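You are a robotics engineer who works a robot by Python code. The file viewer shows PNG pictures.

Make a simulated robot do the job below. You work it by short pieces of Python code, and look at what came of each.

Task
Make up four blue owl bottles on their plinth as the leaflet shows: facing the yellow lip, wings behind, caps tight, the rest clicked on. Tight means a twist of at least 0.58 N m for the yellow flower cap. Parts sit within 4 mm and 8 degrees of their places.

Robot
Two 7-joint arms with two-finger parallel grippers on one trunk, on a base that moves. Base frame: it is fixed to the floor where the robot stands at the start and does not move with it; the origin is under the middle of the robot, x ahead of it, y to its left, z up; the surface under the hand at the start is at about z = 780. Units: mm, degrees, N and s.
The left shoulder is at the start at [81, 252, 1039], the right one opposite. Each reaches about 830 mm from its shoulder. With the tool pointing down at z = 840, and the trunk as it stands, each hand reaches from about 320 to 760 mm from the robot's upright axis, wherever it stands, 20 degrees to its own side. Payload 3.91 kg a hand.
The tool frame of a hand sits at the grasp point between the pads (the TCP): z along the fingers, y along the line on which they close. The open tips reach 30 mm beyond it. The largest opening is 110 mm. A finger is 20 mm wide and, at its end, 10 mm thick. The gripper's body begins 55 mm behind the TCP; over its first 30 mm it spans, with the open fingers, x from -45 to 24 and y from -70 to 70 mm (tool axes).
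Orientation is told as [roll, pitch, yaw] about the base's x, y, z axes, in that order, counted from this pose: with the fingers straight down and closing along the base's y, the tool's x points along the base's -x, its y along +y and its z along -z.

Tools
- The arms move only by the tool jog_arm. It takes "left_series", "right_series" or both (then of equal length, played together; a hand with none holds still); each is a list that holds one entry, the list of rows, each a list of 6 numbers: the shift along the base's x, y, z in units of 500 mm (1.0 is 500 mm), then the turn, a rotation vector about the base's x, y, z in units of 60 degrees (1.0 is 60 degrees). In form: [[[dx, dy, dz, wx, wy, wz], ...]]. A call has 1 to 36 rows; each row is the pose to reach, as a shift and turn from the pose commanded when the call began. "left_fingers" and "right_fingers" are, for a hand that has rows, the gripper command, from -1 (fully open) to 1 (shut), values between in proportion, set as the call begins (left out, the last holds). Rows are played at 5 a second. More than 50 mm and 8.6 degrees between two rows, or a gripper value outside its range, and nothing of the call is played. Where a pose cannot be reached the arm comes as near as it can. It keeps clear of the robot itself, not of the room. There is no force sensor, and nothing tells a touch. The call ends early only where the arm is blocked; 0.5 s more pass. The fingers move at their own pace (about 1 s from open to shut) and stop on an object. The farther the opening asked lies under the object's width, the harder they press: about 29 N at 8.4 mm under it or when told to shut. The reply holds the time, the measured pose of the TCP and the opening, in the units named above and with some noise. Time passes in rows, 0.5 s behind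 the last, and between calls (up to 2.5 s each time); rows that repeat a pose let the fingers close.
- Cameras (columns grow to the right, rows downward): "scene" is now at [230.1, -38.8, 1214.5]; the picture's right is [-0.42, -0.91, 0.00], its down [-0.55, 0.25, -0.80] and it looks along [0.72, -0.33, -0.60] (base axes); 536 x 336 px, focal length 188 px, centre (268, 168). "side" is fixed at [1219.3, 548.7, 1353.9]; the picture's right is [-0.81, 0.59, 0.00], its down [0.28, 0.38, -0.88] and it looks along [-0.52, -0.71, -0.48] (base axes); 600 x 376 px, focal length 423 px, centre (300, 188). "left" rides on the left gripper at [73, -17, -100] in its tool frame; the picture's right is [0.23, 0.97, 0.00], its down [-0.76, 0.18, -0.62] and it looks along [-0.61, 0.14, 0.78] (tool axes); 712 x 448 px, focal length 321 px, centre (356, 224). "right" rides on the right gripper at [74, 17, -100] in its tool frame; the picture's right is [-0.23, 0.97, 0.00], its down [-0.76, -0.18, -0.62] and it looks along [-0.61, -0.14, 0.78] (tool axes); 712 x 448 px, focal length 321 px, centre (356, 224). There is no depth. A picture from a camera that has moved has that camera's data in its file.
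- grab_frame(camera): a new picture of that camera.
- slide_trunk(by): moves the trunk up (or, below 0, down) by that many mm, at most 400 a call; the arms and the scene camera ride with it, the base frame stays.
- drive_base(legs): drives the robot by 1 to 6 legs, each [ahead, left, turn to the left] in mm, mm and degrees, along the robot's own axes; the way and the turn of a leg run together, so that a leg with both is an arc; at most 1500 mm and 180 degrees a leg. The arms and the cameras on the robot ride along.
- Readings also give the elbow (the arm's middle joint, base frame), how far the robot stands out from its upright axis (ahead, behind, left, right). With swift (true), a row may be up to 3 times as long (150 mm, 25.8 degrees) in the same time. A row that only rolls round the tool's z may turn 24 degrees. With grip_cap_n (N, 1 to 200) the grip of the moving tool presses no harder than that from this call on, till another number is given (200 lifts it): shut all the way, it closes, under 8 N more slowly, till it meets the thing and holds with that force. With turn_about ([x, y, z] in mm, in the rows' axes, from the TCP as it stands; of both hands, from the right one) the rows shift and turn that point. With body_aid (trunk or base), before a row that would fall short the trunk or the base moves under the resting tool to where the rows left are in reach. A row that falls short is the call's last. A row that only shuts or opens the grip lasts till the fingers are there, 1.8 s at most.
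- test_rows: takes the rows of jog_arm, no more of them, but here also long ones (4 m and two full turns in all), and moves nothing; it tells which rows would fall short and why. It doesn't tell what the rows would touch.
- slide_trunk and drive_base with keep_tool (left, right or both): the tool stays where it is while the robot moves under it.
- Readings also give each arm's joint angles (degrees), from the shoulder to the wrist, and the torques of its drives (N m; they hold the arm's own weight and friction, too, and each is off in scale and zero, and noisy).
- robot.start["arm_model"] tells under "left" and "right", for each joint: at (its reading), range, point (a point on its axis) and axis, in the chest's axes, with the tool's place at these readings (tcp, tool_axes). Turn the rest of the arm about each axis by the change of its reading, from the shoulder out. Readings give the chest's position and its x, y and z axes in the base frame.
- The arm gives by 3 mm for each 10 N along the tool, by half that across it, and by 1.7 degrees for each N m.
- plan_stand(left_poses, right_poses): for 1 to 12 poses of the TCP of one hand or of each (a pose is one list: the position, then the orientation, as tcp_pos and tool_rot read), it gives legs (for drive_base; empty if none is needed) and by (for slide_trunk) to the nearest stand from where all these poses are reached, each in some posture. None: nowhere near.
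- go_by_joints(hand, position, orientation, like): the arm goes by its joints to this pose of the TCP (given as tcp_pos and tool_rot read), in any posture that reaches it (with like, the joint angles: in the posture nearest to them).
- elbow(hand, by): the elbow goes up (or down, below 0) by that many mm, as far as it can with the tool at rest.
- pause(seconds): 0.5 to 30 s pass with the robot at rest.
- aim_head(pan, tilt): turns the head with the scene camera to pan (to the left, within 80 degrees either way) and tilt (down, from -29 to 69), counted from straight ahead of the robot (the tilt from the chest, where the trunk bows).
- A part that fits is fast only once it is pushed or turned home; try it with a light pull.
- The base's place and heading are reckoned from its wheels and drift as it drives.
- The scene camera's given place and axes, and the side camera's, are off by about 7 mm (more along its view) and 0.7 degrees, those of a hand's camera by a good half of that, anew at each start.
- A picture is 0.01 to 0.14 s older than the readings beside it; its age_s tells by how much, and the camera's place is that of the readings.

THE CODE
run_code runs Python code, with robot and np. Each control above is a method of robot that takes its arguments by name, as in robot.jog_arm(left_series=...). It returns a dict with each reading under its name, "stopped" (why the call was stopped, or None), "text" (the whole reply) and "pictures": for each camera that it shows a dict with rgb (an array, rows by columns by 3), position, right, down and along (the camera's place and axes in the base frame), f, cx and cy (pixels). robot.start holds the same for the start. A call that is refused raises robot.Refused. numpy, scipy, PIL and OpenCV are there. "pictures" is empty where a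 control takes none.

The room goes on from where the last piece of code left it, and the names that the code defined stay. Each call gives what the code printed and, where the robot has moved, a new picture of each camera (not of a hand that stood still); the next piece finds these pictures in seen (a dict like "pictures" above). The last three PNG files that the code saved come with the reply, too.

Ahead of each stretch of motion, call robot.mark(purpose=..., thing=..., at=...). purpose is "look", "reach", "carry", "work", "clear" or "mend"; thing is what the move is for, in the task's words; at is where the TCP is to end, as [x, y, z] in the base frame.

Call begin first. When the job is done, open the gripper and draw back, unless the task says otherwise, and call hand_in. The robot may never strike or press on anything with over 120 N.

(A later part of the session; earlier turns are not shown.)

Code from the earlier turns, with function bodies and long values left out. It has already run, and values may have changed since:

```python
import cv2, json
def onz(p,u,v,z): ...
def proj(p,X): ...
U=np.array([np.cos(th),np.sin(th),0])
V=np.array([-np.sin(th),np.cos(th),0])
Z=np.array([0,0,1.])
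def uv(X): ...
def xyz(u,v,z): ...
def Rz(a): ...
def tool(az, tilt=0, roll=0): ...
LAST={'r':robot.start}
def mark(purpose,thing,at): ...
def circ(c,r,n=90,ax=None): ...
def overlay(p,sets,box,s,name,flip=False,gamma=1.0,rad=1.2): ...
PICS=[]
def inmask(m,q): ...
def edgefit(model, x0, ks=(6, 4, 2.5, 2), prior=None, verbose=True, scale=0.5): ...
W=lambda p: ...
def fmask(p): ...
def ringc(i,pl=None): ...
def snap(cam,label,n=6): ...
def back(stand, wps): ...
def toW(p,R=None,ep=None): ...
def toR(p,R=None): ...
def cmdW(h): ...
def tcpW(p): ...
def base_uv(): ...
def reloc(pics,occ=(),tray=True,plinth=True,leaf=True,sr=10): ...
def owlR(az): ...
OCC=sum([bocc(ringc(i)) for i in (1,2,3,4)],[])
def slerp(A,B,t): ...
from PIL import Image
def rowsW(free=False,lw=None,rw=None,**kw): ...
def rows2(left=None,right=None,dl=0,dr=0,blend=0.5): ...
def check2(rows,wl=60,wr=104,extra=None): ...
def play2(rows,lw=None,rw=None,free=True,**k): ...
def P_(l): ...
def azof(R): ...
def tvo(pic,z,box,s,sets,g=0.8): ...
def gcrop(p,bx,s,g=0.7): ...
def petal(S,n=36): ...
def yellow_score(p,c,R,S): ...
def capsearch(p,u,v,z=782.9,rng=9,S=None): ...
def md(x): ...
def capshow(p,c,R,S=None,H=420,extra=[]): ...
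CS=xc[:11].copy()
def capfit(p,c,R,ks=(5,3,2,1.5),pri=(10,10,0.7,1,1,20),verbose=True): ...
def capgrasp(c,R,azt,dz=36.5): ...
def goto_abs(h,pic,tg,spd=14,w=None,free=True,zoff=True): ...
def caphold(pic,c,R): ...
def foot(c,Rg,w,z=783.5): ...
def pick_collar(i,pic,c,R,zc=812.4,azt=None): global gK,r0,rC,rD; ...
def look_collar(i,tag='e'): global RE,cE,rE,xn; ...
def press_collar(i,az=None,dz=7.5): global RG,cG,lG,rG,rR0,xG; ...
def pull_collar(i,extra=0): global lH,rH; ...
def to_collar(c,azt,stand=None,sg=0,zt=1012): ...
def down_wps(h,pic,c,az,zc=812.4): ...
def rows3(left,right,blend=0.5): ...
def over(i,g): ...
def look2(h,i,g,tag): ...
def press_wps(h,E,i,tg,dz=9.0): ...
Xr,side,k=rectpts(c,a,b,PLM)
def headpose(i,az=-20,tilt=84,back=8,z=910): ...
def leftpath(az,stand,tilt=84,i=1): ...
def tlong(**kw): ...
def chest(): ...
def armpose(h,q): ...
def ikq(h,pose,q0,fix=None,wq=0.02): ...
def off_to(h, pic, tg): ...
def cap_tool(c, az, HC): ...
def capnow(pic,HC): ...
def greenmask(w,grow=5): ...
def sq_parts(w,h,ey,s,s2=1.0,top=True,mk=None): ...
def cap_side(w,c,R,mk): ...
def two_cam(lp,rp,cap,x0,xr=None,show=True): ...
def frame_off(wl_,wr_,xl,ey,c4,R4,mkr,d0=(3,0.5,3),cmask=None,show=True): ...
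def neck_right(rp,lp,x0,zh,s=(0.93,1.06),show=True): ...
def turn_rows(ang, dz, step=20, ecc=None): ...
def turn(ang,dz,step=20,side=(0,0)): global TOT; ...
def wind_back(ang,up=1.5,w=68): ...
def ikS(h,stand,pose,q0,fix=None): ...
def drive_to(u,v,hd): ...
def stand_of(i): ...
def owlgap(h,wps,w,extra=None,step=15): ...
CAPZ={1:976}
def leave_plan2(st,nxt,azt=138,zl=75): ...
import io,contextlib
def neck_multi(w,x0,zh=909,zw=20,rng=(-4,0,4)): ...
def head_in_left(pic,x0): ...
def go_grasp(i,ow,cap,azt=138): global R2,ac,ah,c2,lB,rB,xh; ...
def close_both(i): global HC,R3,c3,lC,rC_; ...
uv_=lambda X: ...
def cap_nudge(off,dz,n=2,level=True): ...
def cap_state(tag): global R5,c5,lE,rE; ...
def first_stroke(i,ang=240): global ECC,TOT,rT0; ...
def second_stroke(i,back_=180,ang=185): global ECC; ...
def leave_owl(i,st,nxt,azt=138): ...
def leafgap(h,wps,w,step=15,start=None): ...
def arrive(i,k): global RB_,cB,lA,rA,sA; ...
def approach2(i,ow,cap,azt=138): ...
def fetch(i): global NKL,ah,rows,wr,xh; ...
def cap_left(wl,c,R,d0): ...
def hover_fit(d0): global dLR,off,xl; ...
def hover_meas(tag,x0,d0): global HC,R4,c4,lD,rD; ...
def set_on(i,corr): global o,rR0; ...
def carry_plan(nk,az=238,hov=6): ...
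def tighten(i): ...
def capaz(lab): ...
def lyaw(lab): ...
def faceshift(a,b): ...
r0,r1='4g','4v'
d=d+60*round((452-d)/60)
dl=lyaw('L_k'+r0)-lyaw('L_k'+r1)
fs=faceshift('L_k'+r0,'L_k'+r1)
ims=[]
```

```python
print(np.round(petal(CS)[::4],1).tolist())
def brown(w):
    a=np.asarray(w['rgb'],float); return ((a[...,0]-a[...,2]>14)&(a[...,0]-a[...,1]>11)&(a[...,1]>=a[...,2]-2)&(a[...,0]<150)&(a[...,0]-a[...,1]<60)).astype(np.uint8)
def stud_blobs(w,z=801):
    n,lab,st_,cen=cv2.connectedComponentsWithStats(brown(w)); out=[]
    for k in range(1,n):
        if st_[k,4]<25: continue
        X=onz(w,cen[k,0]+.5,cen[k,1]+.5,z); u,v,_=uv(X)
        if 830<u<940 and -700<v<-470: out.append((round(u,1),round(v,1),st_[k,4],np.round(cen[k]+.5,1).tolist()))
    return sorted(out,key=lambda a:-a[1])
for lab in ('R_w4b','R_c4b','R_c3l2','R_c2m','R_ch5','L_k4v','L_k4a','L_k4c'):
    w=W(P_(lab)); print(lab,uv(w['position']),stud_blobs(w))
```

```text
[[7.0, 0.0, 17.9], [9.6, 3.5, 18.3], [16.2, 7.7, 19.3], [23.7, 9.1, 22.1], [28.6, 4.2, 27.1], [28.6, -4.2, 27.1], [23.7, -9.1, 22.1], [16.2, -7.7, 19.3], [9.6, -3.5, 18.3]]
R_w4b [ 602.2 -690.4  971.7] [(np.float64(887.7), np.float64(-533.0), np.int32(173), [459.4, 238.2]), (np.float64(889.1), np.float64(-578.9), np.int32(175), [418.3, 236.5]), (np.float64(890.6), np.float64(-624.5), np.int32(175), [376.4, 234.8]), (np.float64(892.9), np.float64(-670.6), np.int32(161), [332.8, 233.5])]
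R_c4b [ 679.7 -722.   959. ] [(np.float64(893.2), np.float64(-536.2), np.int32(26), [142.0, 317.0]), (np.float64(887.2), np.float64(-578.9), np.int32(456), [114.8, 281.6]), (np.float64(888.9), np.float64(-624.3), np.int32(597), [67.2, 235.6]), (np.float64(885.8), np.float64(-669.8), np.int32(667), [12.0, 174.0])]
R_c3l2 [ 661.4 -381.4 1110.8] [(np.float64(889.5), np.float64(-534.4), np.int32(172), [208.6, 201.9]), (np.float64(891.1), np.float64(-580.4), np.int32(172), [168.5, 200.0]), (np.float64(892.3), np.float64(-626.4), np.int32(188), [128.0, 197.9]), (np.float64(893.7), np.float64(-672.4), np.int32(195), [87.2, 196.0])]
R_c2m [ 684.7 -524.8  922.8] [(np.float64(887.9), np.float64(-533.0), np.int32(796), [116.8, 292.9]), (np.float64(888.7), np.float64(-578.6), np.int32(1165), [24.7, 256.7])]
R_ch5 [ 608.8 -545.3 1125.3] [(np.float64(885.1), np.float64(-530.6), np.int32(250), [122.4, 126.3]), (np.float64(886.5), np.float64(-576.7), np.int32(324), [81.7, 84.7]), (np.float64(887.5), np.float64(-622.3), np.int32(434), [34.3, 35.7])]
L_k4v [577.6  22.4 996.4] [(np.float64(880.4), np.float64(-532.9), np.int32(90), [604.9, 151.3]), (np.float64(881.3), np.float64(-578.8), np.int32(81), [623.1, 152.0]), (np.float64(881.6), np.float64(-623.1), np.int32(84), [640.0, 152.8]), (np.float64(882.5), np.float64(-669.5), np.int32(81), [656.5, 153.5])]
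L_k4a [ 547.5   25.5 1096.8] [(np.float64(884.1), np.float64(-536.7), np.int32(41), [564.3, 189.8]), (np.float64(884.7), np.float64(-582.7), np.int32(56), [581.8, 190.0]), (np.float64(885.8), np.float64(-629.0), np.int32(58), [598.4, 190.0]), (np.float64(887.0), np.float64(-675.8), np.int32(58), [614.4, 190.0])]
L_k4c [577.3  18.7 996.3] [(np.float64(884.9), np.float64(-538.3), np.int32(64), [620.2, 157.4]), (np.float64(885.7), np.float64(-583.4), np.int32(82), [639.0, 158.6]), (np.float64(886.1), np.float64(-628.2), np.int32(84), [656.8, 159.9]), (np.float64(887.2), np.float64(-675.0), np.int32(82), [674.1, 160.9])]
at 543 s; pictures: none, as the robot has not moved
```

```python
STUD={1:(887,-533),2:(888.3,-579),3:(889.7,-625),4:(891.5,-671)}
qR=np.array(LAST['r']['right_joint angles'])
def ikq2(stand,pose,q0):
    q,e=ikq('right',back(stand,[pose])[0],q0,fix=(2,-85)); return q,e
for hd in (20,30,40):
  for su in (240,270):
    for sv,pairs in ((-90,((4,4),(3,3))),(-50,((3,3),(2,2))),(10,((2,2),(1,1))),(50,((1,1),))):
        s=''
        for k,j in pairs:
            q,e=ikq2((su,sv,hd),(xyz(*STUD[k],850),tool(10)),[110,100,-85,60,92,-85,0]); s+=' | s%d q1 %d q2 %d q4 %d e%.0f'%(k,q[0],q[1],q[3],e)
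            q,e=ikq2((su,sv,hd),(xyz(*uv(ringc(j))[:2],1040),tool(10)),[150,20,-85,90,105,-100,90]); s+=' o%d q1 %d q2 %d q4 %d q6 %d e%.0f'%(j,q[0],q[1],q[3],q[5],e)
        print(hd,su,sv,s)
```

```text
20 240 -90  | s4 q1 119 q2 79 q4 45 e0 o4 q1 148 q2 27 q4 107 q6 -98 e0 | s3 q1 119 q2 82 q4 59 e0 o3 q1 145 q2 2 q4 78 q6 -99 e0
20 240 -50  | s3 q1 119 q2 80 q4 48 e0 o3 q1 145 q2 9 q4 87 q6 -99 e0 | s2 q1 119 q2 83 q4 61 e0 o2 q1 144 q2 -20 q4 40 q6 -103 e0
20 240 10  | s2 q1 119 q2 79 q4 43 e0 o2 q1 144 q2 -5 q4 65 q6 -101 e0 | s1 q1 119 q2 83 q4 58 e0 o1 q1 145 q2 -37 q4 10 q6 -96 e36
20 240 50  | s1 q1 119 q2 80 q4 46 e0 o1 q1 145 q2 -36 q4 10 q6 -102 e12
20 270 -90  | s4 q1 118 q2 87 q4 57 e0 o4 q1 150 q2 26 q4 111 q6 -96 e0 | s3 q1 118 q2 89 q4 69 e0 o3 q1 146 q2 2 q4 82 q6 -98 e0
20 270 -50  | s3 q1 118 q2 87 q4 59 e0 o3 q1 147 q2 9 q4 92 q6 -97 e0 | s2 q1 118 q2 89 q4 71 e0 o2 q1 145 q2 -19 q4 48 q6 -101 e0
20 270 10  | s2 q1 118 q2 87 q4 56 e0 o2 q1 145 q2 -5 q4 70 q6 -99 e0 | s1 q1 118 q2 89 q4 68 e0 o1 q1 146 q2 -40 q4 10 q6 -98 e28
20 270 50  | s1 q1 118 q2 87 q4 58 e0 o1 q1 146 q2 -38 q4 11 q6 -104 e4
30 240 -90  | s4 q1 116 q2 95 q4 48 e0 o4 q1 149 q2 40 q4 117 q6 -99 e0 | s3 q1 116 q2 98 q4 63 e0 o3 q1 145 q2 16 q4 90 q6 -100 e0
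30 240 -50  | s3 q1 116 q2 96 q4 51 e0 o3 q1 146 q2 23 q4 99 q6 -99 e0 | s2 q1 116 q2 99 q4 64 e0 o2 q1 143 q2 -2 q4 61 q6 -102 e0
30 240 10  | s2 q1 116 q2 95 q4 46 e0 o2 q1 144 q2 9 q4 79 q6 -101 e0 | s1 q1 116 q2 99 q4 61 e0 o1 q1 143 q2 -29 q4 10 q6 -104 e8
30 240 50  | s1 q1 116 q2 96 q4 49 e0 o1 q1 142 q2 -13 q4 41 q6 -104 e0
30 270 -90  | s4 q1 114 q2 102 q4 59 e0 o4 q1 151 q2 38 q4 120 q6 -97 e0 | s3 q1 114 q2 105 q4 71 e0 o3 q1 146 q2 15 q4 94 q6 -98 e0
30 270 -50  | s3 q1 114 q2 103 q4 61 e0 o3 q1 147 q2 21 q4 102 q6 -98 e0 | s2 q1 114 q2 105 q4 73 e0 o2 q1 144 q2 -2 q4 66 q6 -101 e0
30 270 10  | s2 q1 114 q2 102 q4 57 e0 o2 q1 145 q2 8 q4 83 q6 -99 e0 | s1 q1 114 q2 105 q4 70 e0 o1 q1 144 q2 -31 q4 12 q6 -105 e1
30 270 50  | s1 q1 114 q2 103 q4 60 e0 o1 q1 143 q2 -12 q4 48 q6 -103 e0
40 240 -90  | s4 q1 92 q2 108 q4 44 e0 o4 q1 152 q2 53 q4 125 q6 -102 e0 | s3 q1 101 q2 113 q4 61 e0 o3 q1 145 q2 30 q4 101 q6 -101 e0
40 240 -50  | s3 q1 93 q2 109 q4 48 e0 o3 q1 147 q2 36 q4 109 q6 -101 e0 | s2 q1 101 q2 113 q4 63 e0 o2 q1 142 q2 13 q4 77 q6 -103 e0
40 240 10  | s2 q1 86 q2 108 q4 42 e0 o2 q1 144 q2 23 q4 92 q6 -102 e0 | s1 q1 99 q2 113 q4 60 e0 o1 q1 141 q2 -4 q4 46 q6 -104 e0
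40 240 50  | s1 q1 87 q2 109 q4 45 e0 o1 q1 141 q2 5 q4 63 q6 -104 e0
40 270 -90  | s4 q1 40 q2 116 q4 55 e2 o4 q1 154 q2 51 q4 129 q6 -99 e0 | s3 q1 86 q2 119 q4 69 e0 o3 q1 147 q2 28 q4 105 q6 -99 e0
40 270 -50  | s3 q1 42 q2 117 q4 58 e2 o3 q1 148 q2 35 q4 112 q6 -99 e0 | s2 q1 88 q2 120 q4 71 e0 o2 q1 143 q2 12 q4 80 q6 -101 e0
40 270 10  | s2 q1 37 q2 115 q4 53 e5 o2 q1 145 q2 22 q4 95 q6 -100 e0 | s1 q1 78 q2 119 q4 68 e0 o1 q1 142 q2 -4 q4 51 q6 -104 e0
40 270 50  | s1 q1 37 q2 116 q4 56 e4 o1 q1 142 q2 4 q4 67 q6 -103 e0
at 543 s; pictures: none, as the robot has not moved
```

```python
pp=robot.start['pictures']; print(list(pp))
a=np.asarray(pp['scene']['rgb']); b=np.asarray(pp['right']['rgb']); c=np.asarray(pp['left']['rgb'])
g=lambda x:(255*(x/255.)**0.6).astype(np.uint8)
Image.fromarray(np.vstack([np.hstack([cv2.resize(g(a),(712,448)),cv2.resize(g(np.asarray(pp['side']['rgb'])),(712,448))]),np.hstack([g(c),g(b)])])).save('/tmp/a.png')
cand=[]
for p in PICS:
    if p['cam']=='side': continue
    w=W(p); o=w['position']; X=xyz(700,-140,150); t=(760-o[2])/(X[2]-o[2]); Y=o+(X-o)*t
    q=proj(w,X[None])[0]; H,Wd=p['rgb'].shape[:2]
    if Y@U<465 and (X-o)@w['along']>0 and 0<q[0]<Wd and 0<q[1]<H: cand.append((p['label'],np.round(q).tolist()))
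print(cand[:30]); print(robot.start['stands out'])
```

```text
['scene', 'right', 'left', 'side']
[('S0', [287.0, 269.0]), ('L0', [150.0, 32.0])]
[496.0, 316.0, 522.0, 635.0]
at 543 s; pictures: a.png
```

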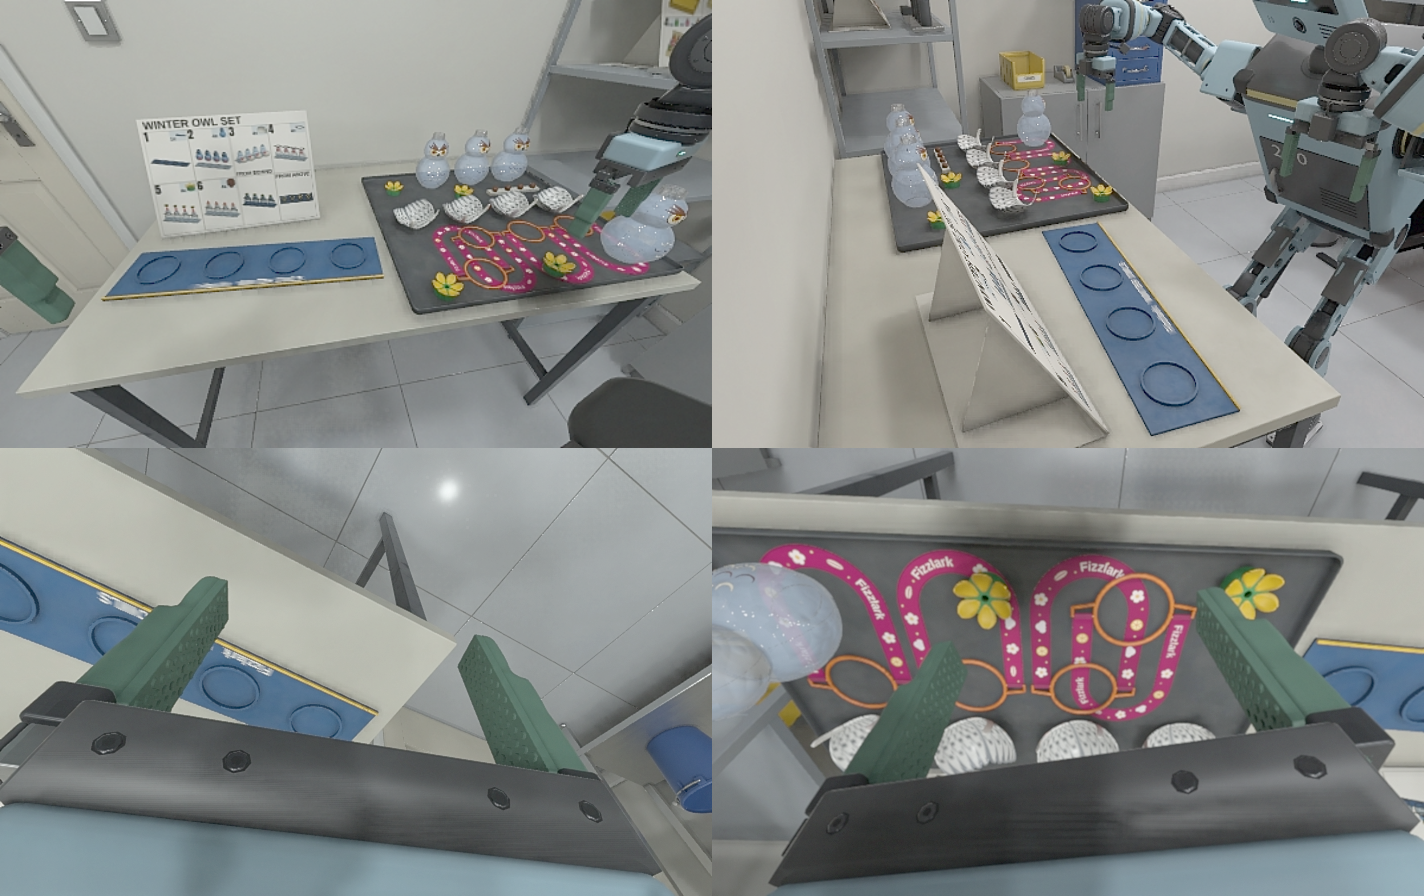

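```python
ims=[]
for lab,i in (('R_k3d',3),('R_k4d',4),('R_k4i',4)):
    w=W(P_(lab)); cc=ringc(i); u0,v0=uv(cc)[:2]; cc=np.r_[cc[:2],781.5]
    ims.append(tvo(w,781.5,(u0-100,u0+110,v0-110,v0+110),3,[Xr,circ(cc,30,60),[cc]]))
Image.fromarray(np.hstack(ims)).save('/tmp/a.png')
SA=(255,-60,33)
def relpose(ahead,left,z,R):
    b,h=base_uv(); return xyz(*b,z)+Rz(h)@(U*ahead+V*left),Rz(h)@R
pl,Rl=cmdW('left'); pr,Rr=cmdW('right')
park=relpose(420,290,1010,tool(-15,80,180))
wl=[(pl-Rl[:,2]*10+Z*35,Rl,18),(pl-Rl[:,2]*45+Z*100,Rl,25),(relpose(425,100,1022,np.eye(3))[0],slerp(Rl,park[1],0.3)),park]
print([uv(a[0]) for a in wl]); CAPZ[4]=976; owlgap('left',wl,92,step=10)
wr=[(np.r_[pr[:2],1035],Rr,20)]
check2(rows2(wl,wr,dl=2),92,68)
q,e=ikq('left',park,LAST['r']['left_joint angles']); print(np.round(q),e,uv(toW(armpose('left',q)[2][3])))
```

```text
[array([644.9, -15.2, 946.5]), array([ 611.4,   -6.3, 1016.4]), array([ 542.3,  225.3, 1022. ]), array([ 473.7,  402.5, 1010. ])]
left to owls [0, 0, 0, 0, 3, 10, 13, 15, 15, 15, 16, 19, 25, 28, 29, 31, 30, 33, 42, 55, 66, 66, 65, 68, 77, 88, 103, 107, 112, 119, 128, 140, 150, 153, 153]
20 rows; hand-hand [32, 40, 53, 56, 49, 33, 15, 7, 6, 34, 74, 98, 108, 131, 163, 199, 238, 277, 307, 314]
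left hand would fall short: row 12, 13, 14, 15, 16, 17, 18, 19, 20 (row 12: joint 4 at its end (1 is at the shoulder); short by 34.0 mm and 1.0 degrees; the last pose is in reach with the trunk moved by 150.0 mm; with body_aid the robot looks for a place from which the rows are in reach)
[119. 100. -85. 159.  15. -45. -99.] 0.02748142567519529 [  30.5  558.6 1045.4]
at 543 s; pictures: scene, side, a.png
```

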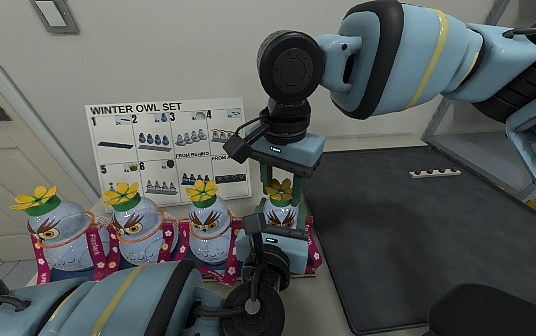

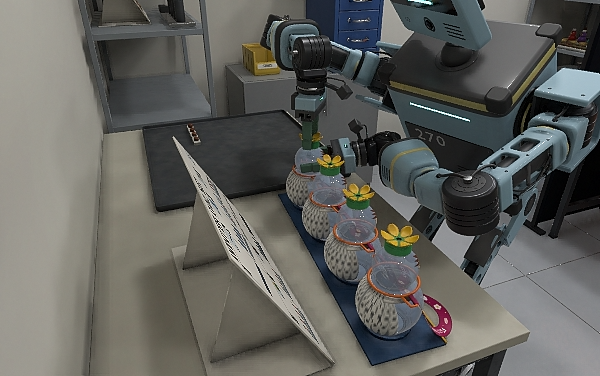

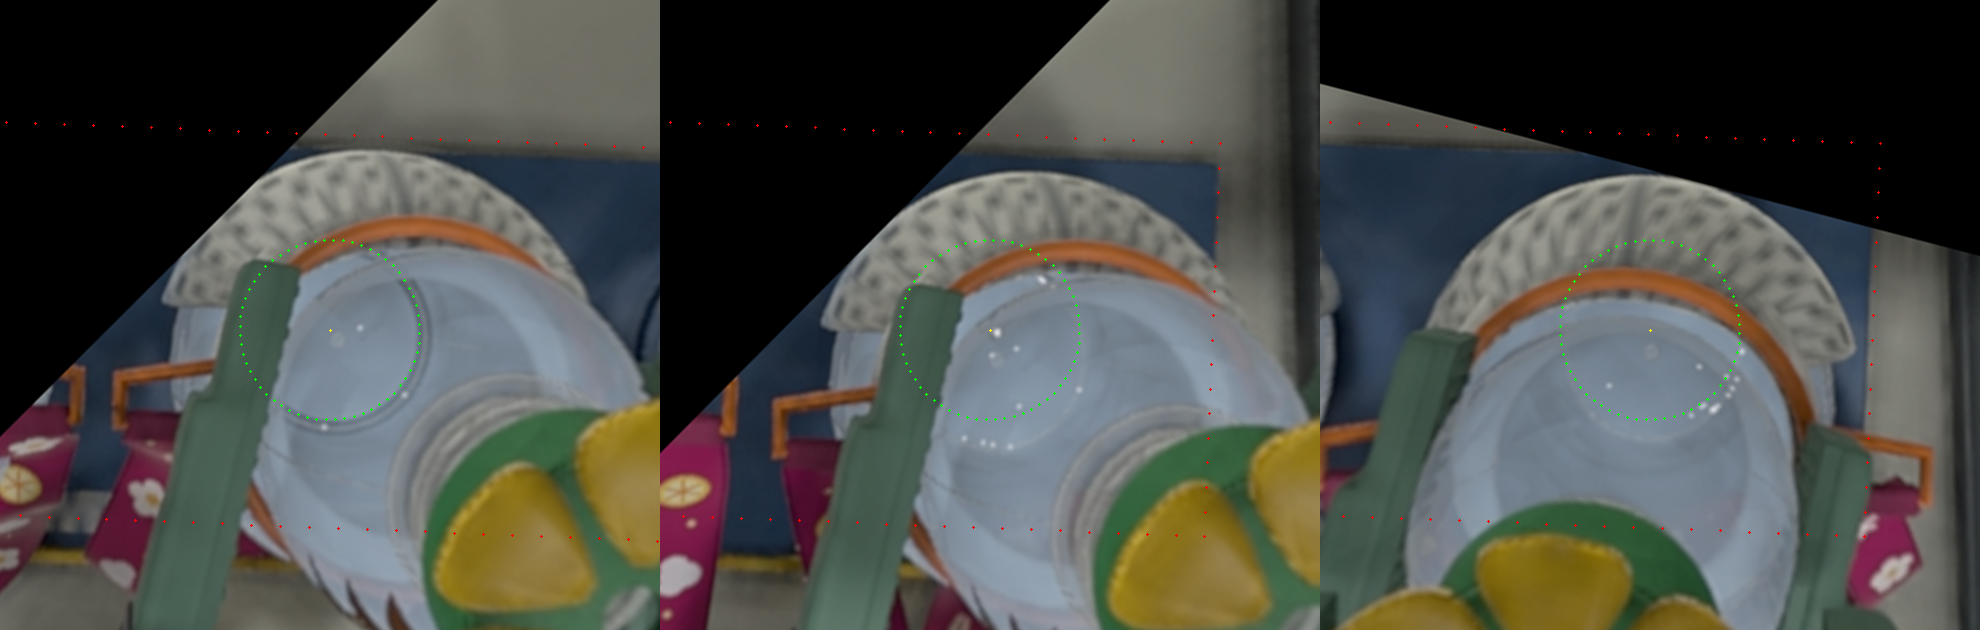

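```python
sh=relpose(81,252,0,np.eye(3))[0]
def swing(p,R,a,z): q=sh+Rz(a)@(p-sh); return np.r_[q[:2],z],Rz(a)@R
p1=pl-Rl[:,2]*48+Z*100
wl=[(pl-Rl[:,2]*12+Z*35,Rl,18),(p1,Rl,25),swing(p1,Rl,14,1030),swing(p1,Rl,28,1035),swing(p1,Rl,42,1035)]
print([uv(a[0]) for a in wl]); owlgap('left',wl,92,step=10); leafgap('left',wl,92)
wr=[(np.r_[pr[:2],1040],Rr,18),(np.r_[(pr-V*90+U*15)[:2],1050],tool(-25),25)]
check2(rows2(wl,wr,dl=2),92,68)
```

```text
[array([642.9, -14.7, 946.8]), array([ 608.5,   -5.5, 1016.8]), array([ 657.8,  108.9, 1030. ]), array([ 678. ,  231.9, 1035. ]), array([ 667.9,  356.1, 1035. ])]
left to owls [0, 0, 0, 0, 3, 10, 13, 15, 15, 15, 16, 20, 25, 27, 29, 32, 34, 36, 38, 44, 39, 37, 40, 43, 43, 38, 34, 30, 29, 33, 38, 40]
leaflet [175, 176, 182, 191, 202, 216, 231, 246, 259, 261, 253, 245, 237, 232, 227, 218, 210, 206, 204, 202, 200, 200]
18 rows; hand-hand [32, 41, 52, 58, 56, 44, 46, 49, 51, 65, 98, 127, 155, 184, 218, 244, 262, 266]
every row is in reach
at 543 s; pictures: scene, side
```

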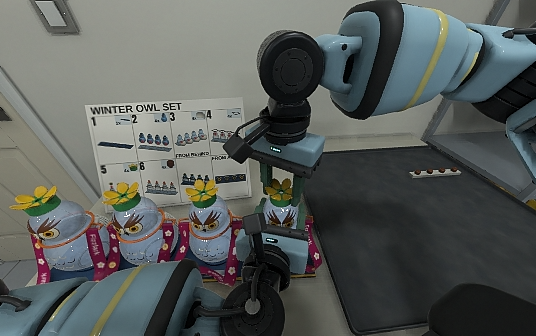

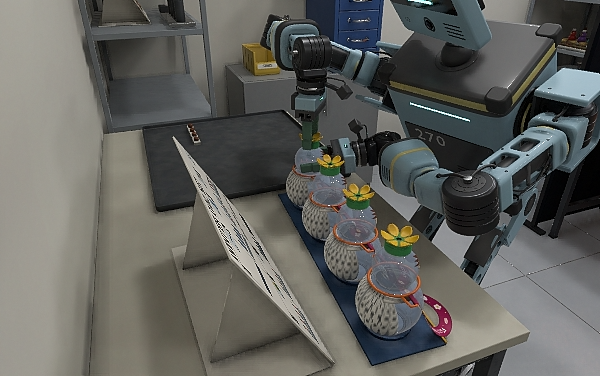

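```python
def swing(p,R,a,z,k=1): q=sh+Rz(a)@(p-sh)*k; return np.r_[q[:2],z],Rz(a)@R
mark('clear','owl bottle 4 and its cap: let go',toR(pr+Z*25))
r=rowsW(right=[(pr,Rr),(pr+Z*10,Rr),(pr+Z*25,Rr)],rw=68)
r4=snap('right','R_k4u')
pl,Rl=cmdW('left'); pr,Rr=cmdW('right'); p1=pl-Rl[:,2]*48+Z*100
wl=[(pl-Rl[:,2]*12+Z*35,Rl,18),(p1,Rl,25),swing(p1,Rl,17,1030,0.94),swing(p1,Rl,36,1035,0.92),swing(p1,Rl,56,1035,0.92)]
wr=[(np.r_[pr[:2],1040],Rr,18),(np.r_[(pr-V*110+U*15)[:2],1050],tool(-25),25)]
rows=rows2(wl,wr,dl=2); check2(rows,92,68); owlgap('left',wl,92,step=10); print([uv(a[0]) for a in wl])
```

```text
right at [ 655.3  -24.  1007.3] lag [-2.1  0.9  0.4] [-0.  -0.2  0.1] w 67.8 q [153, 41, -98, 112, 114, -93, 129] tq [13.39, -3.43, 6.15, -2.77, 0.02, -0.34, 0.01]
21 rows; hand-hand [48, 58, 66, 70, 63, 56, 47, 54, 64, 84, 117, 143, 172, 203, 232, 263, 291, 313, 332, 349, 352]
every row is in reach
left to owls [0, 0, 0, 0, 3, 10, 13, 15, 15, 15, 16, 20, 25, 27, 29, 31, 33, 35, 37, 39, 40, 40, 41, 42, 43, 45, 44, 44, 44, 46, 53, 50, 45, 44, 44, 45, 45]
[array([642.9, -14.7, 946.8]), array([ 608.5,   -5.5, 1016.8]), array([ 634.8,  141.9, 1030. ]), array([ 635.2,  299.1, 1035. ]), array([ 591.1,  456.4, 1035. ])]
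at 544 s; pictures: scene, right, side
```

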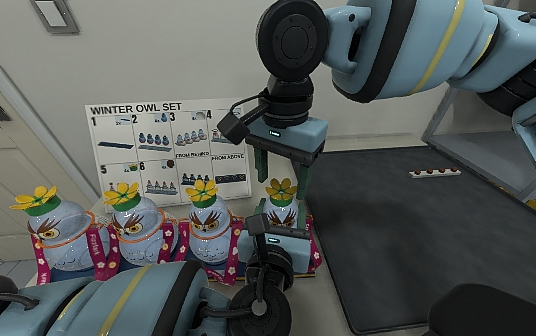

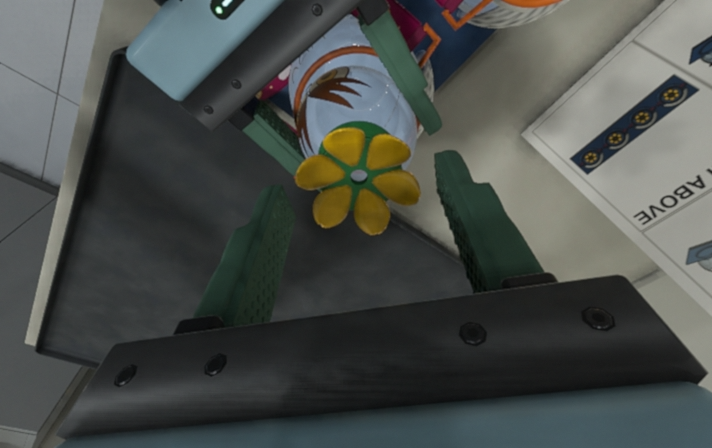

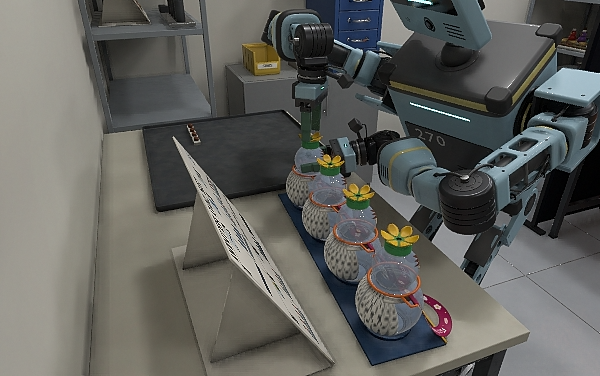

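```python
e=back(SA,[(xyz(880,-630,905),tool(2))])[0]; print(uv(e[0]))
wr=[(np.r_[pr[:2],1035],Rr,18),(np.r_[(pr+(e[0]-pr)*0.25)[:2],1035],slerp(Rr,e[1],0.25)),(e[0],e[1],40)]
rows=rows2(wl,wr,dl=2); check2(rows,92,68); owlgap('right',wr,68)
if 'every row' in robot.test_rows(**rows)['text']:
    mark('reach','brown stud for owl bottle 4',toR(e[0]))
    r=play2(rows,lw=92)
    sP=snap('scene','S_s0'); lP=snap('left','L_s0'); rP=snap('right','R_s0')
```

```text
[ 652.4 -710.7  905. ]
21 rows; hand-hand [48, 60, 69, 73, 59, 66, 99, 131, 173, 244, 317, 393, 467, 540, 612, 670, 730, 791, 852, 901, 911]
every row is in reach
right to owls [3, 3, 10, 22, 28, 29, 31, 52, 80, 109, 136, 159, 179, 201, 224, 249, 275, 301, 325, 349, 374, 400, 426, 453, 480, 507, 534, 549]
  left at [ 595.3  451.6 1035.8] lag [-0.2  1.   0.8] [-0.3 -0.  -0.2] w 91.9 q [116, 59, -76, 137, 10, -99, -96] tq [12.03, -0.1, 7.11, 1.06, -0.99, -0.05, 0.06]
  right at [ 641.2 -717.6  904.8] lag [-0.1 -0.4 -0.2] [ 0.3 -0.  -0.1] w 67.8 q [107, 107, -71, 60, 93, -95, -15] tq [-1.05, 5.56, 5.91, 1.04, 0.01, -0.42, 0.1]
at 549 s; pictures: scene, right, left, side
```

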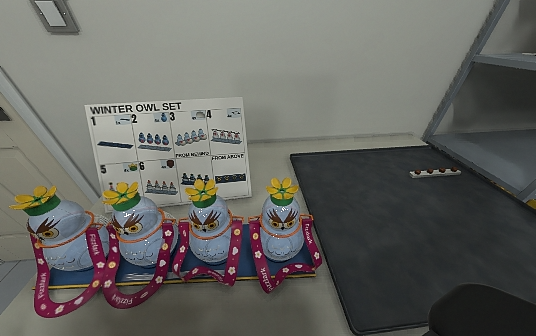

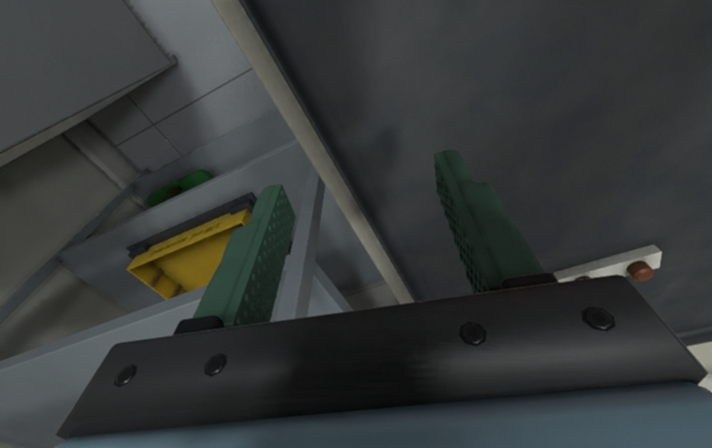

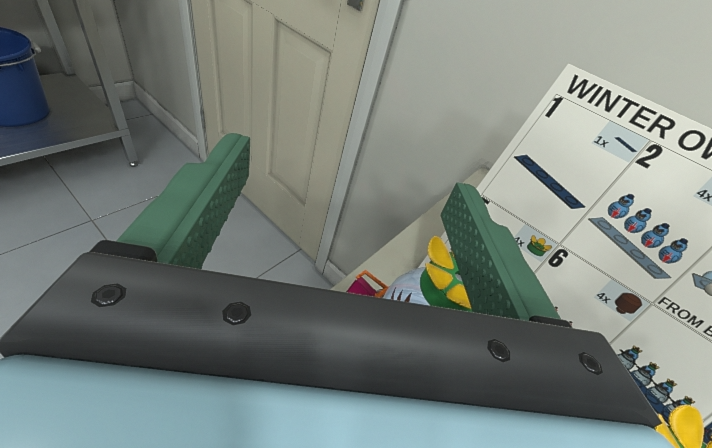

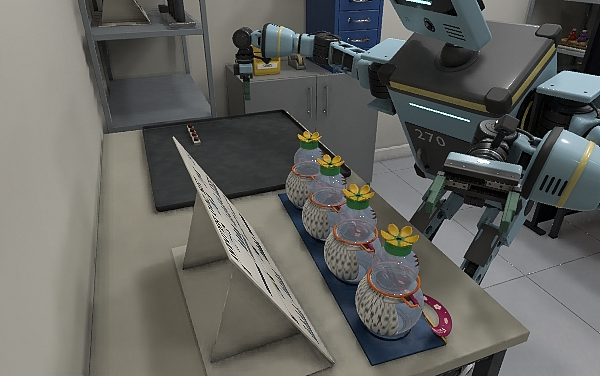

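```python
mark('reach','brown stud for owl bottle 4',toR(xyz(880,-630,905)))
r=drive_to(*SA)
sA=snap('scene','S_s1'); lA=snap('left','L_s1'); rA=snap('right','R_s1')
cams=reloc([sA],occ=OCC,tray=False,sr=16)
print(uv(cmdW('left')[0]),uv(cmdW('right')[0])); w=W(rA); print(stud_blobs(w))
Image.fromarray(gcrop(rA,(150,20,650,260),3.5,0.8)).save('/tmp/a.png')
```

```text
base (array([258.7, -56.3]), np.float64(32.46625775503834)) stopped None
   S_s1 pts 91 0.17 edges 23 0.86 shift [ 0.  -0.   0.5] [0.06, -0.07, 0.0]
epoch 17 [6.28, 3.84, 1.24] base (array([260.4, -59.6]), np.float64(32.935857574494676))
[ 554.1  488.7 1035.5] [ 879.4 -633.4  905.8]
[(np.float64(885.4), np.float64(-534.6), np.int32(633), [519.7, 103.5]), (np.float64(886.3), np.float64(-580.9), np.int32(576), [442.8, 119.5]), (np.float64(887.1), np.float64(-626.9), np.int32(518), [371.0, 134.3]), (np.float64(888.2), np.float64(-672.9), np.int32(506), [303.3, 148.6])]
at 551 s; pictures: scene, right, left, side, a.png
```

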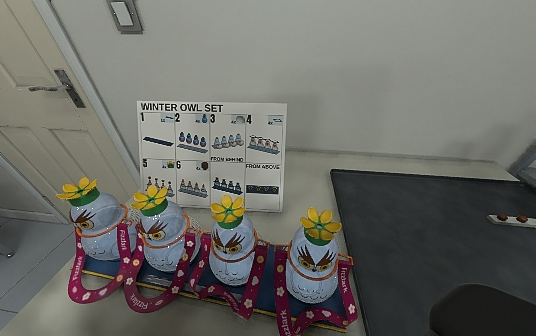

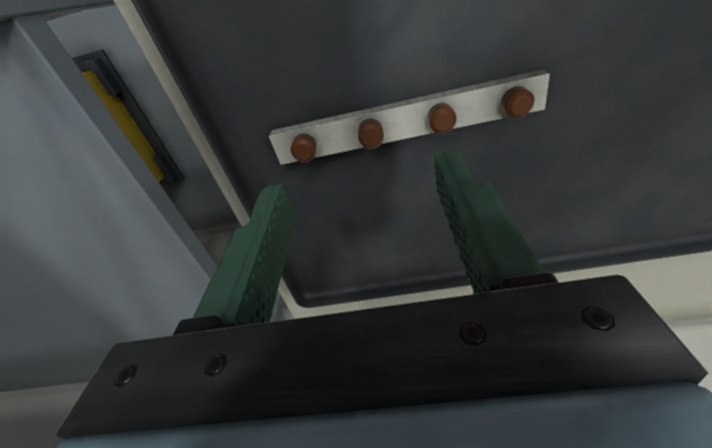

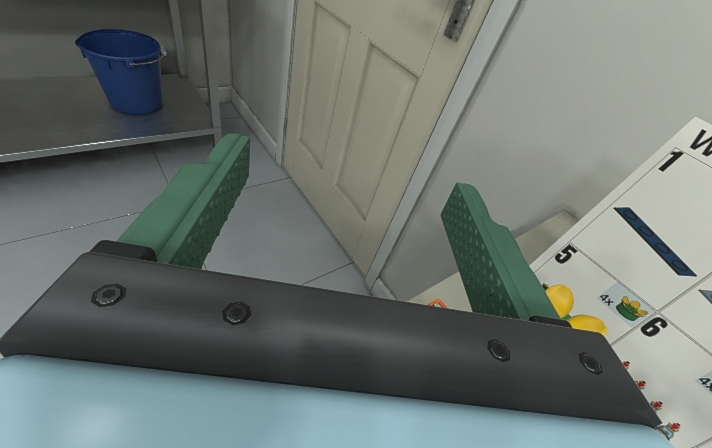

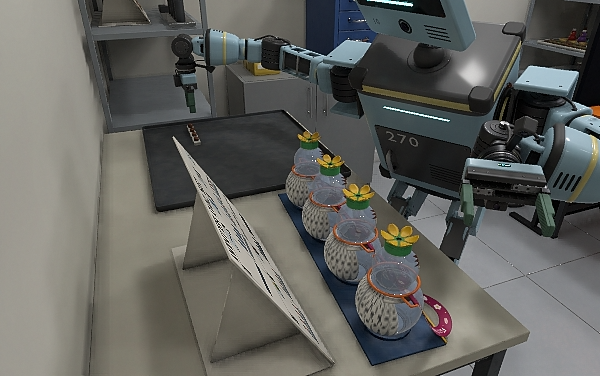

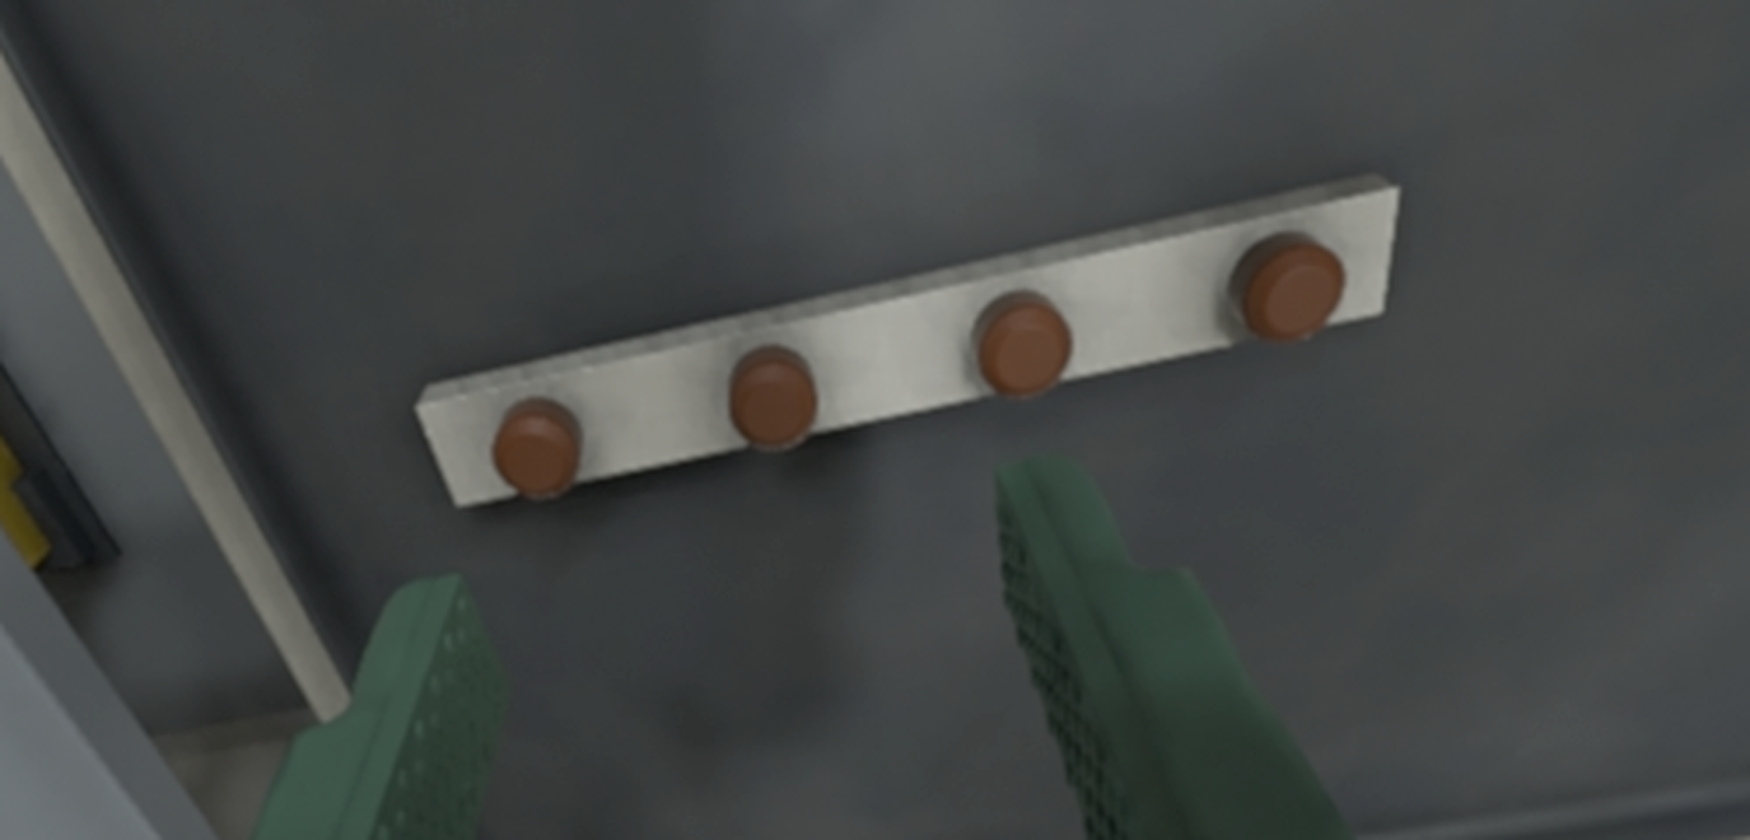

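```python
from scipy.spatial import ConvexHull
def hull_pts(w,X,n=60):
    q=proj(w,X); h=ConvexHull(q).vertices; P=X[h]; Q=q[h]
    i0=np.argmin(np.arctan2(*(Q-Q.mean(0)).T[::-1])); P=np.roll(P,-i0,0); Q=np.roll(Q,-i0,0)
    c=Q.mean(0) if False else (Q.min(0)+Q.max(0))/2
    P=np.vstack([P,P[:1]]); Q=np.vstack([Q,Q[:1]]); out=[]
    ang=np.unwrap(np.arctan2(*(Q-c).T[::-1]))
    for a in np.linspace(-np.pi,np.pi,n,endpoint=False):
        a=ang[0]+(a-ang[0])%(2*np.pi); k=min(np.searchsorted(ang,a),len(ang)-1); k=max(k,1)
        d=np.array([np.cos(a),np.sin(a)]); A=Q[k-1]-c; B=Q[k]-Q[k-1]; t=-(A[0]*d[1]-A[1]*d[0])/(B[0]*d[1]-B[1]*d[0]+1e-12)
        out.append(P[k-1]+(P[k]-P[k-1])*t)
    return np.array(out)
def stud_cloud(c,S,ax=None):
    ax=Z if ax is None else ax; R,h1,h2,r2=S
    return np.vstack([circ(c,R,72,ax),circ(c+ax*h1,R,72,ax),circ(c+ax*h2,r2,72,ax)])
def rack_cloud(c,a,L,Wd,H):
    e=Rz(a)@V; f=np.cross(e,Z); return np.array([c+e*i*L/2+f*j*Wd/2+Z*k*H for i in(-1,1) for j in(-1,1) for k in(0,1)])
def rack_edges(w,c,a,L,Wd,H):
    X=rack_cloud(c,a,L,Wd,H); h=ConvexHull(proj(w,X)).vertices; P=X[h]; P=np.vstack([P,P[:1]])
    Y=np.vstack([np.linspace(P[i],P[i+1],max(4,int(np.linalg.norm(P[i+1]-P[i])/2.5)),endpoint=False) for i in range(len(h))]); return Y
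labs=['R_s1','R_c2m','R_c4b','R_w4b','R_c3l2','R_ch5']; Ws=[W(P_(l)) for l in labs]
for w in Ws: w['_mk']=cv2.erode(fmask({k:v for k,v in w.items() if k!='hide'}),np.ones((9,9),np.uint8)); w['_br']=cv2.dilate(brown(w),np.ones((9,9),np.uint8))
cen={'R_s1':(886.7,-603.8),'R_c2m':(889.5,-601.6),'R_c4b':(888,-601.7),'R_w4b':(890,-601.7),'R_c3l2':(891.6,-603.4),'R_ch5':(887,-599.5)}
def md(x):
    S=x[:4]; H=x[4]; out=[]
    for j,w in enumerate(Ws):
        c=xyz(x[9+2*j],x[10+2*j],782.8); e=Rz(x[8])@V
        for k in range(4):
            X=hull_pts(w,stud_cloud(c+e*x[7]*(1.5-k)+Z*H,S),36); out.append((w,X,inmask(w['_mk'],proj(w,X)),dict(chan=(1,-0.3,-1.0),minG=2.5)))
        t=np.linspace(-0.48,0.48,50)[:,None]; f=np.cross(e,Z); sg=np.sign((w['position']-c)@f)
        A=c+e*t*x[5]+f*sg*x[6]/2; B=c+e*t*x[5]-f*sg*x[6]/2+Z*H; C=A+Z*H
        for X in (A,B,C):
            k=inmask(w['_mk']&(1-w['_br']),proj(w,X)); k[[0,1,-1,-2]]=False; out.append((w,X,k,dict(chan=(1,1,1),minG=10)))
    return out
x0=np.r_[8.5,8,11,6,12,180,22,46,1.3,np.ravel([cen[l] for l in labs])]
x=edgefit(md,x0,ks=(4,3,2,1.5),prior=lambda x:(x-x0)*0.05); print(np.round(x,2).tolist())
m=md(x); ims=[]
for j in (0,1,2,3):
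    X=np.vstack([a[1][a[2]] for a in m[7*j:7*j+7]]); q=proj(Ws[j],m[7*j+1][1]).mean(0); x1=int(np.clip(q[0]-60,0,712-130)); y1=int(np.clip(q[1]-40,0,448-90))
    ims.append(np.array(overlay(Ws[j],[X],(x1,y1,x1+130,y1+90),7,None,False,gamma=0.7,rad=1)))
Image.fromarray(np.vstack([np.hstack(ims[:2]),np.hstack(ims[2:])])).save('/tmp/a.png')
```

```text
fit n 1237 med 0.19 inl 0.95
[7.79, 9.96, 11.97, 6.2, 9.8, 179.99, 22.63, 46.12, 1.52, 887.27, -603.98, 892.41, -602.31, 889.51, -601.22, 891.86, -601.42, 892.61, -604.27, 888.1, -599.7]
at 551 s; pictures: a.png
```

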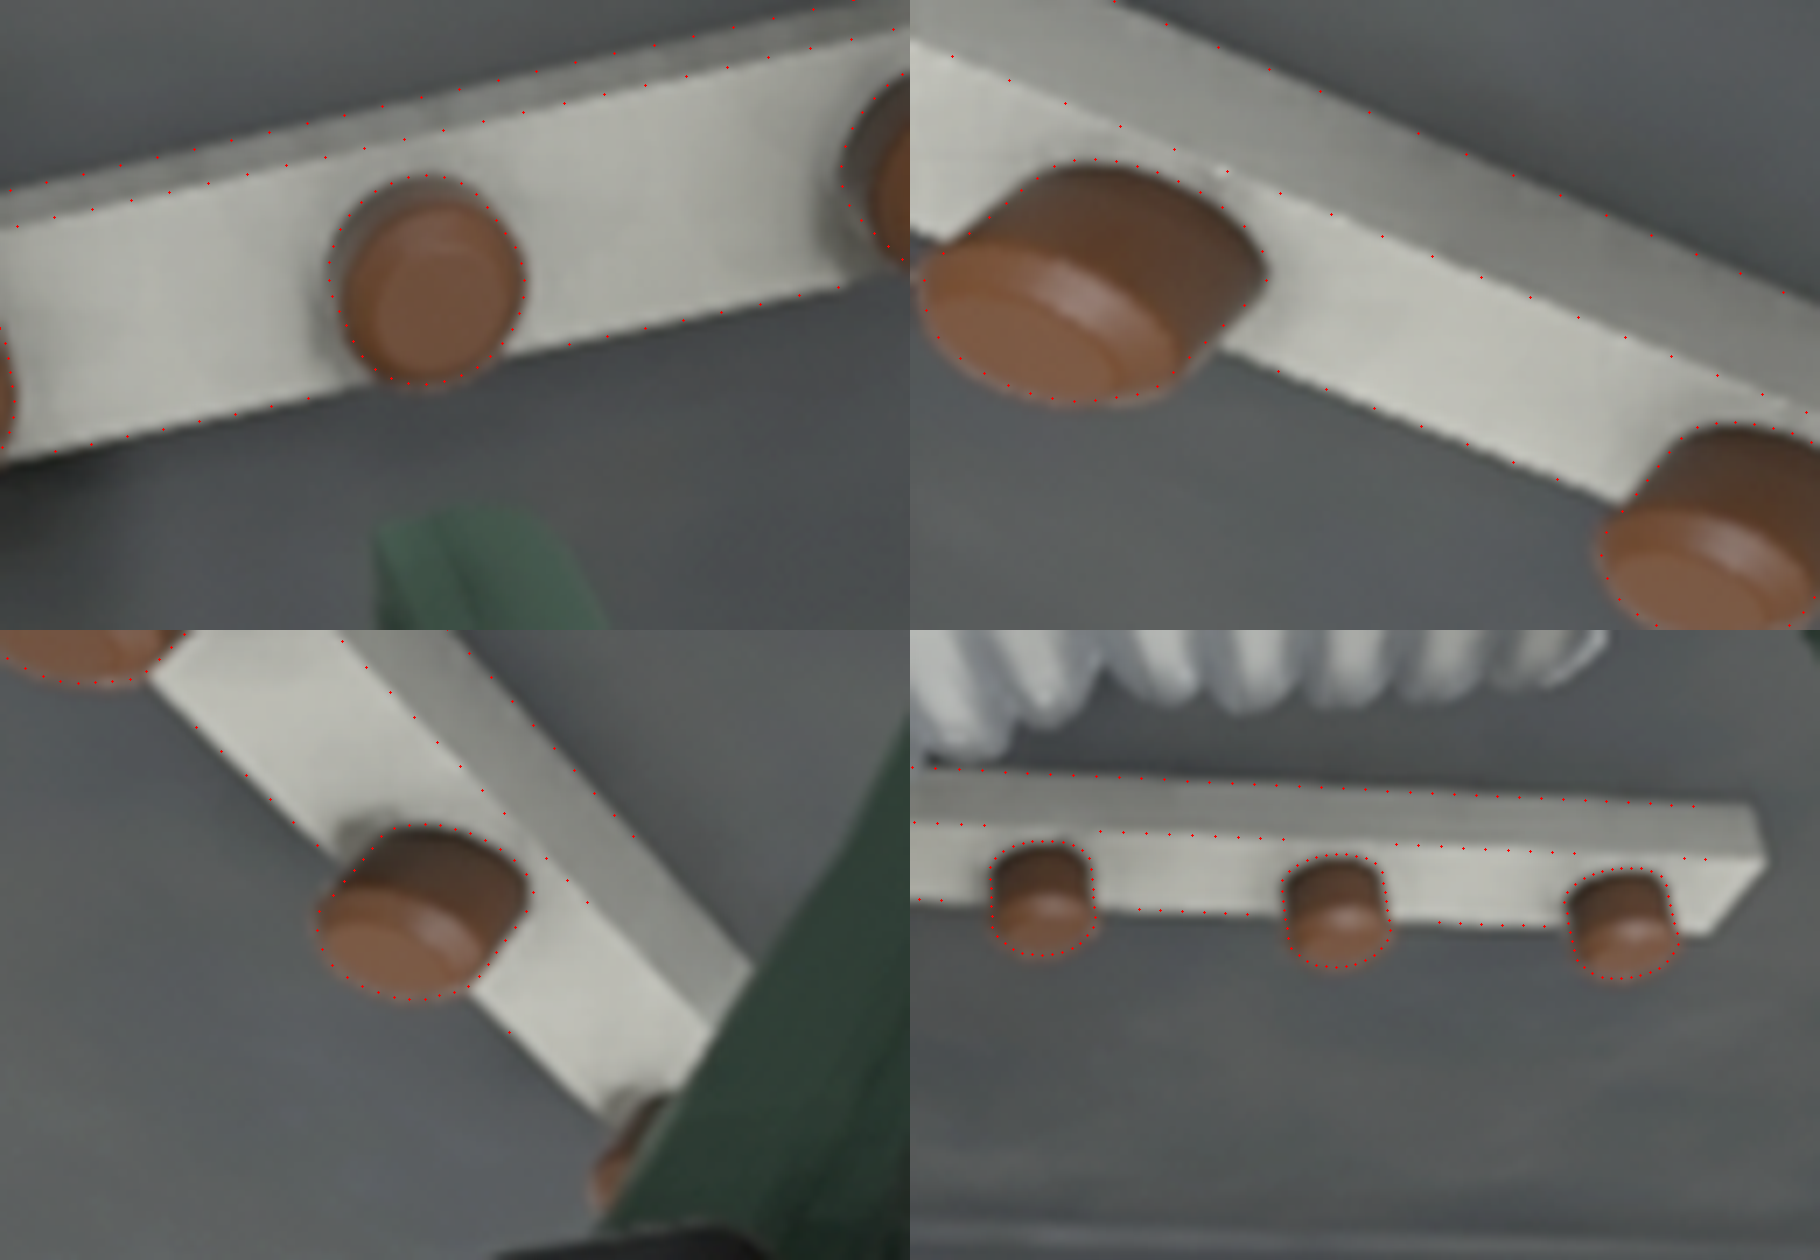

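```python
SS=np.array([7.8,10,12,5.9]); ims=[]
for tag in ('3g','2h'):
    rp,lp=P_('R_k'+tag),P_('L_k'+tag); HC_=(np.array([0,0,36.5]),owlR(0).T@tool(0))
    c,R=capfit(W(rp),*capnow(rp,HC_),pri=(3,3,2,4,4,10),verbose=False); wl_=W(lp); d=cap_left(wl_,c,R,(2,0.5,2.5))
    p,Rt=tcpW(rp); p=p+xyz(*d); ww=rp['w']; print(np.round(Rt.T@(c+xyz(*d)-p),1),ww)
    sets=[np.vstack([p+np.linspace([-10,s*y,z],[10,s*y,z],12)@Rt.T for s in(-1,1) for y in (ww/2+10,)]+[p+np.linspace([10,s*ww/2,z],[10,s*(ww/2+10),z],6)@Rt.T for s in(-1,1)]) for z in (28,30,32)]
    ims.append(np.array(overlay(wl_,sets,(255,60,505,200),3.8,None,False,gamma=0.7,rad=1)))
Image.fromarray(np.vstack(ims)).save('/tmp/a.png')
```

```text
[(54, [2.7, 0.8, 2.6]), (54, [2.7, 0.8, 2.6])]
[-0.1 -0.5 37.1] 48.2
[(58, [0.2, -0.3, 2.8]), (58, [0.2, -0.3, 2.8])]
[-1.2 -0.9 38.3] 47.8
at 551 s; pictures: a.png
```

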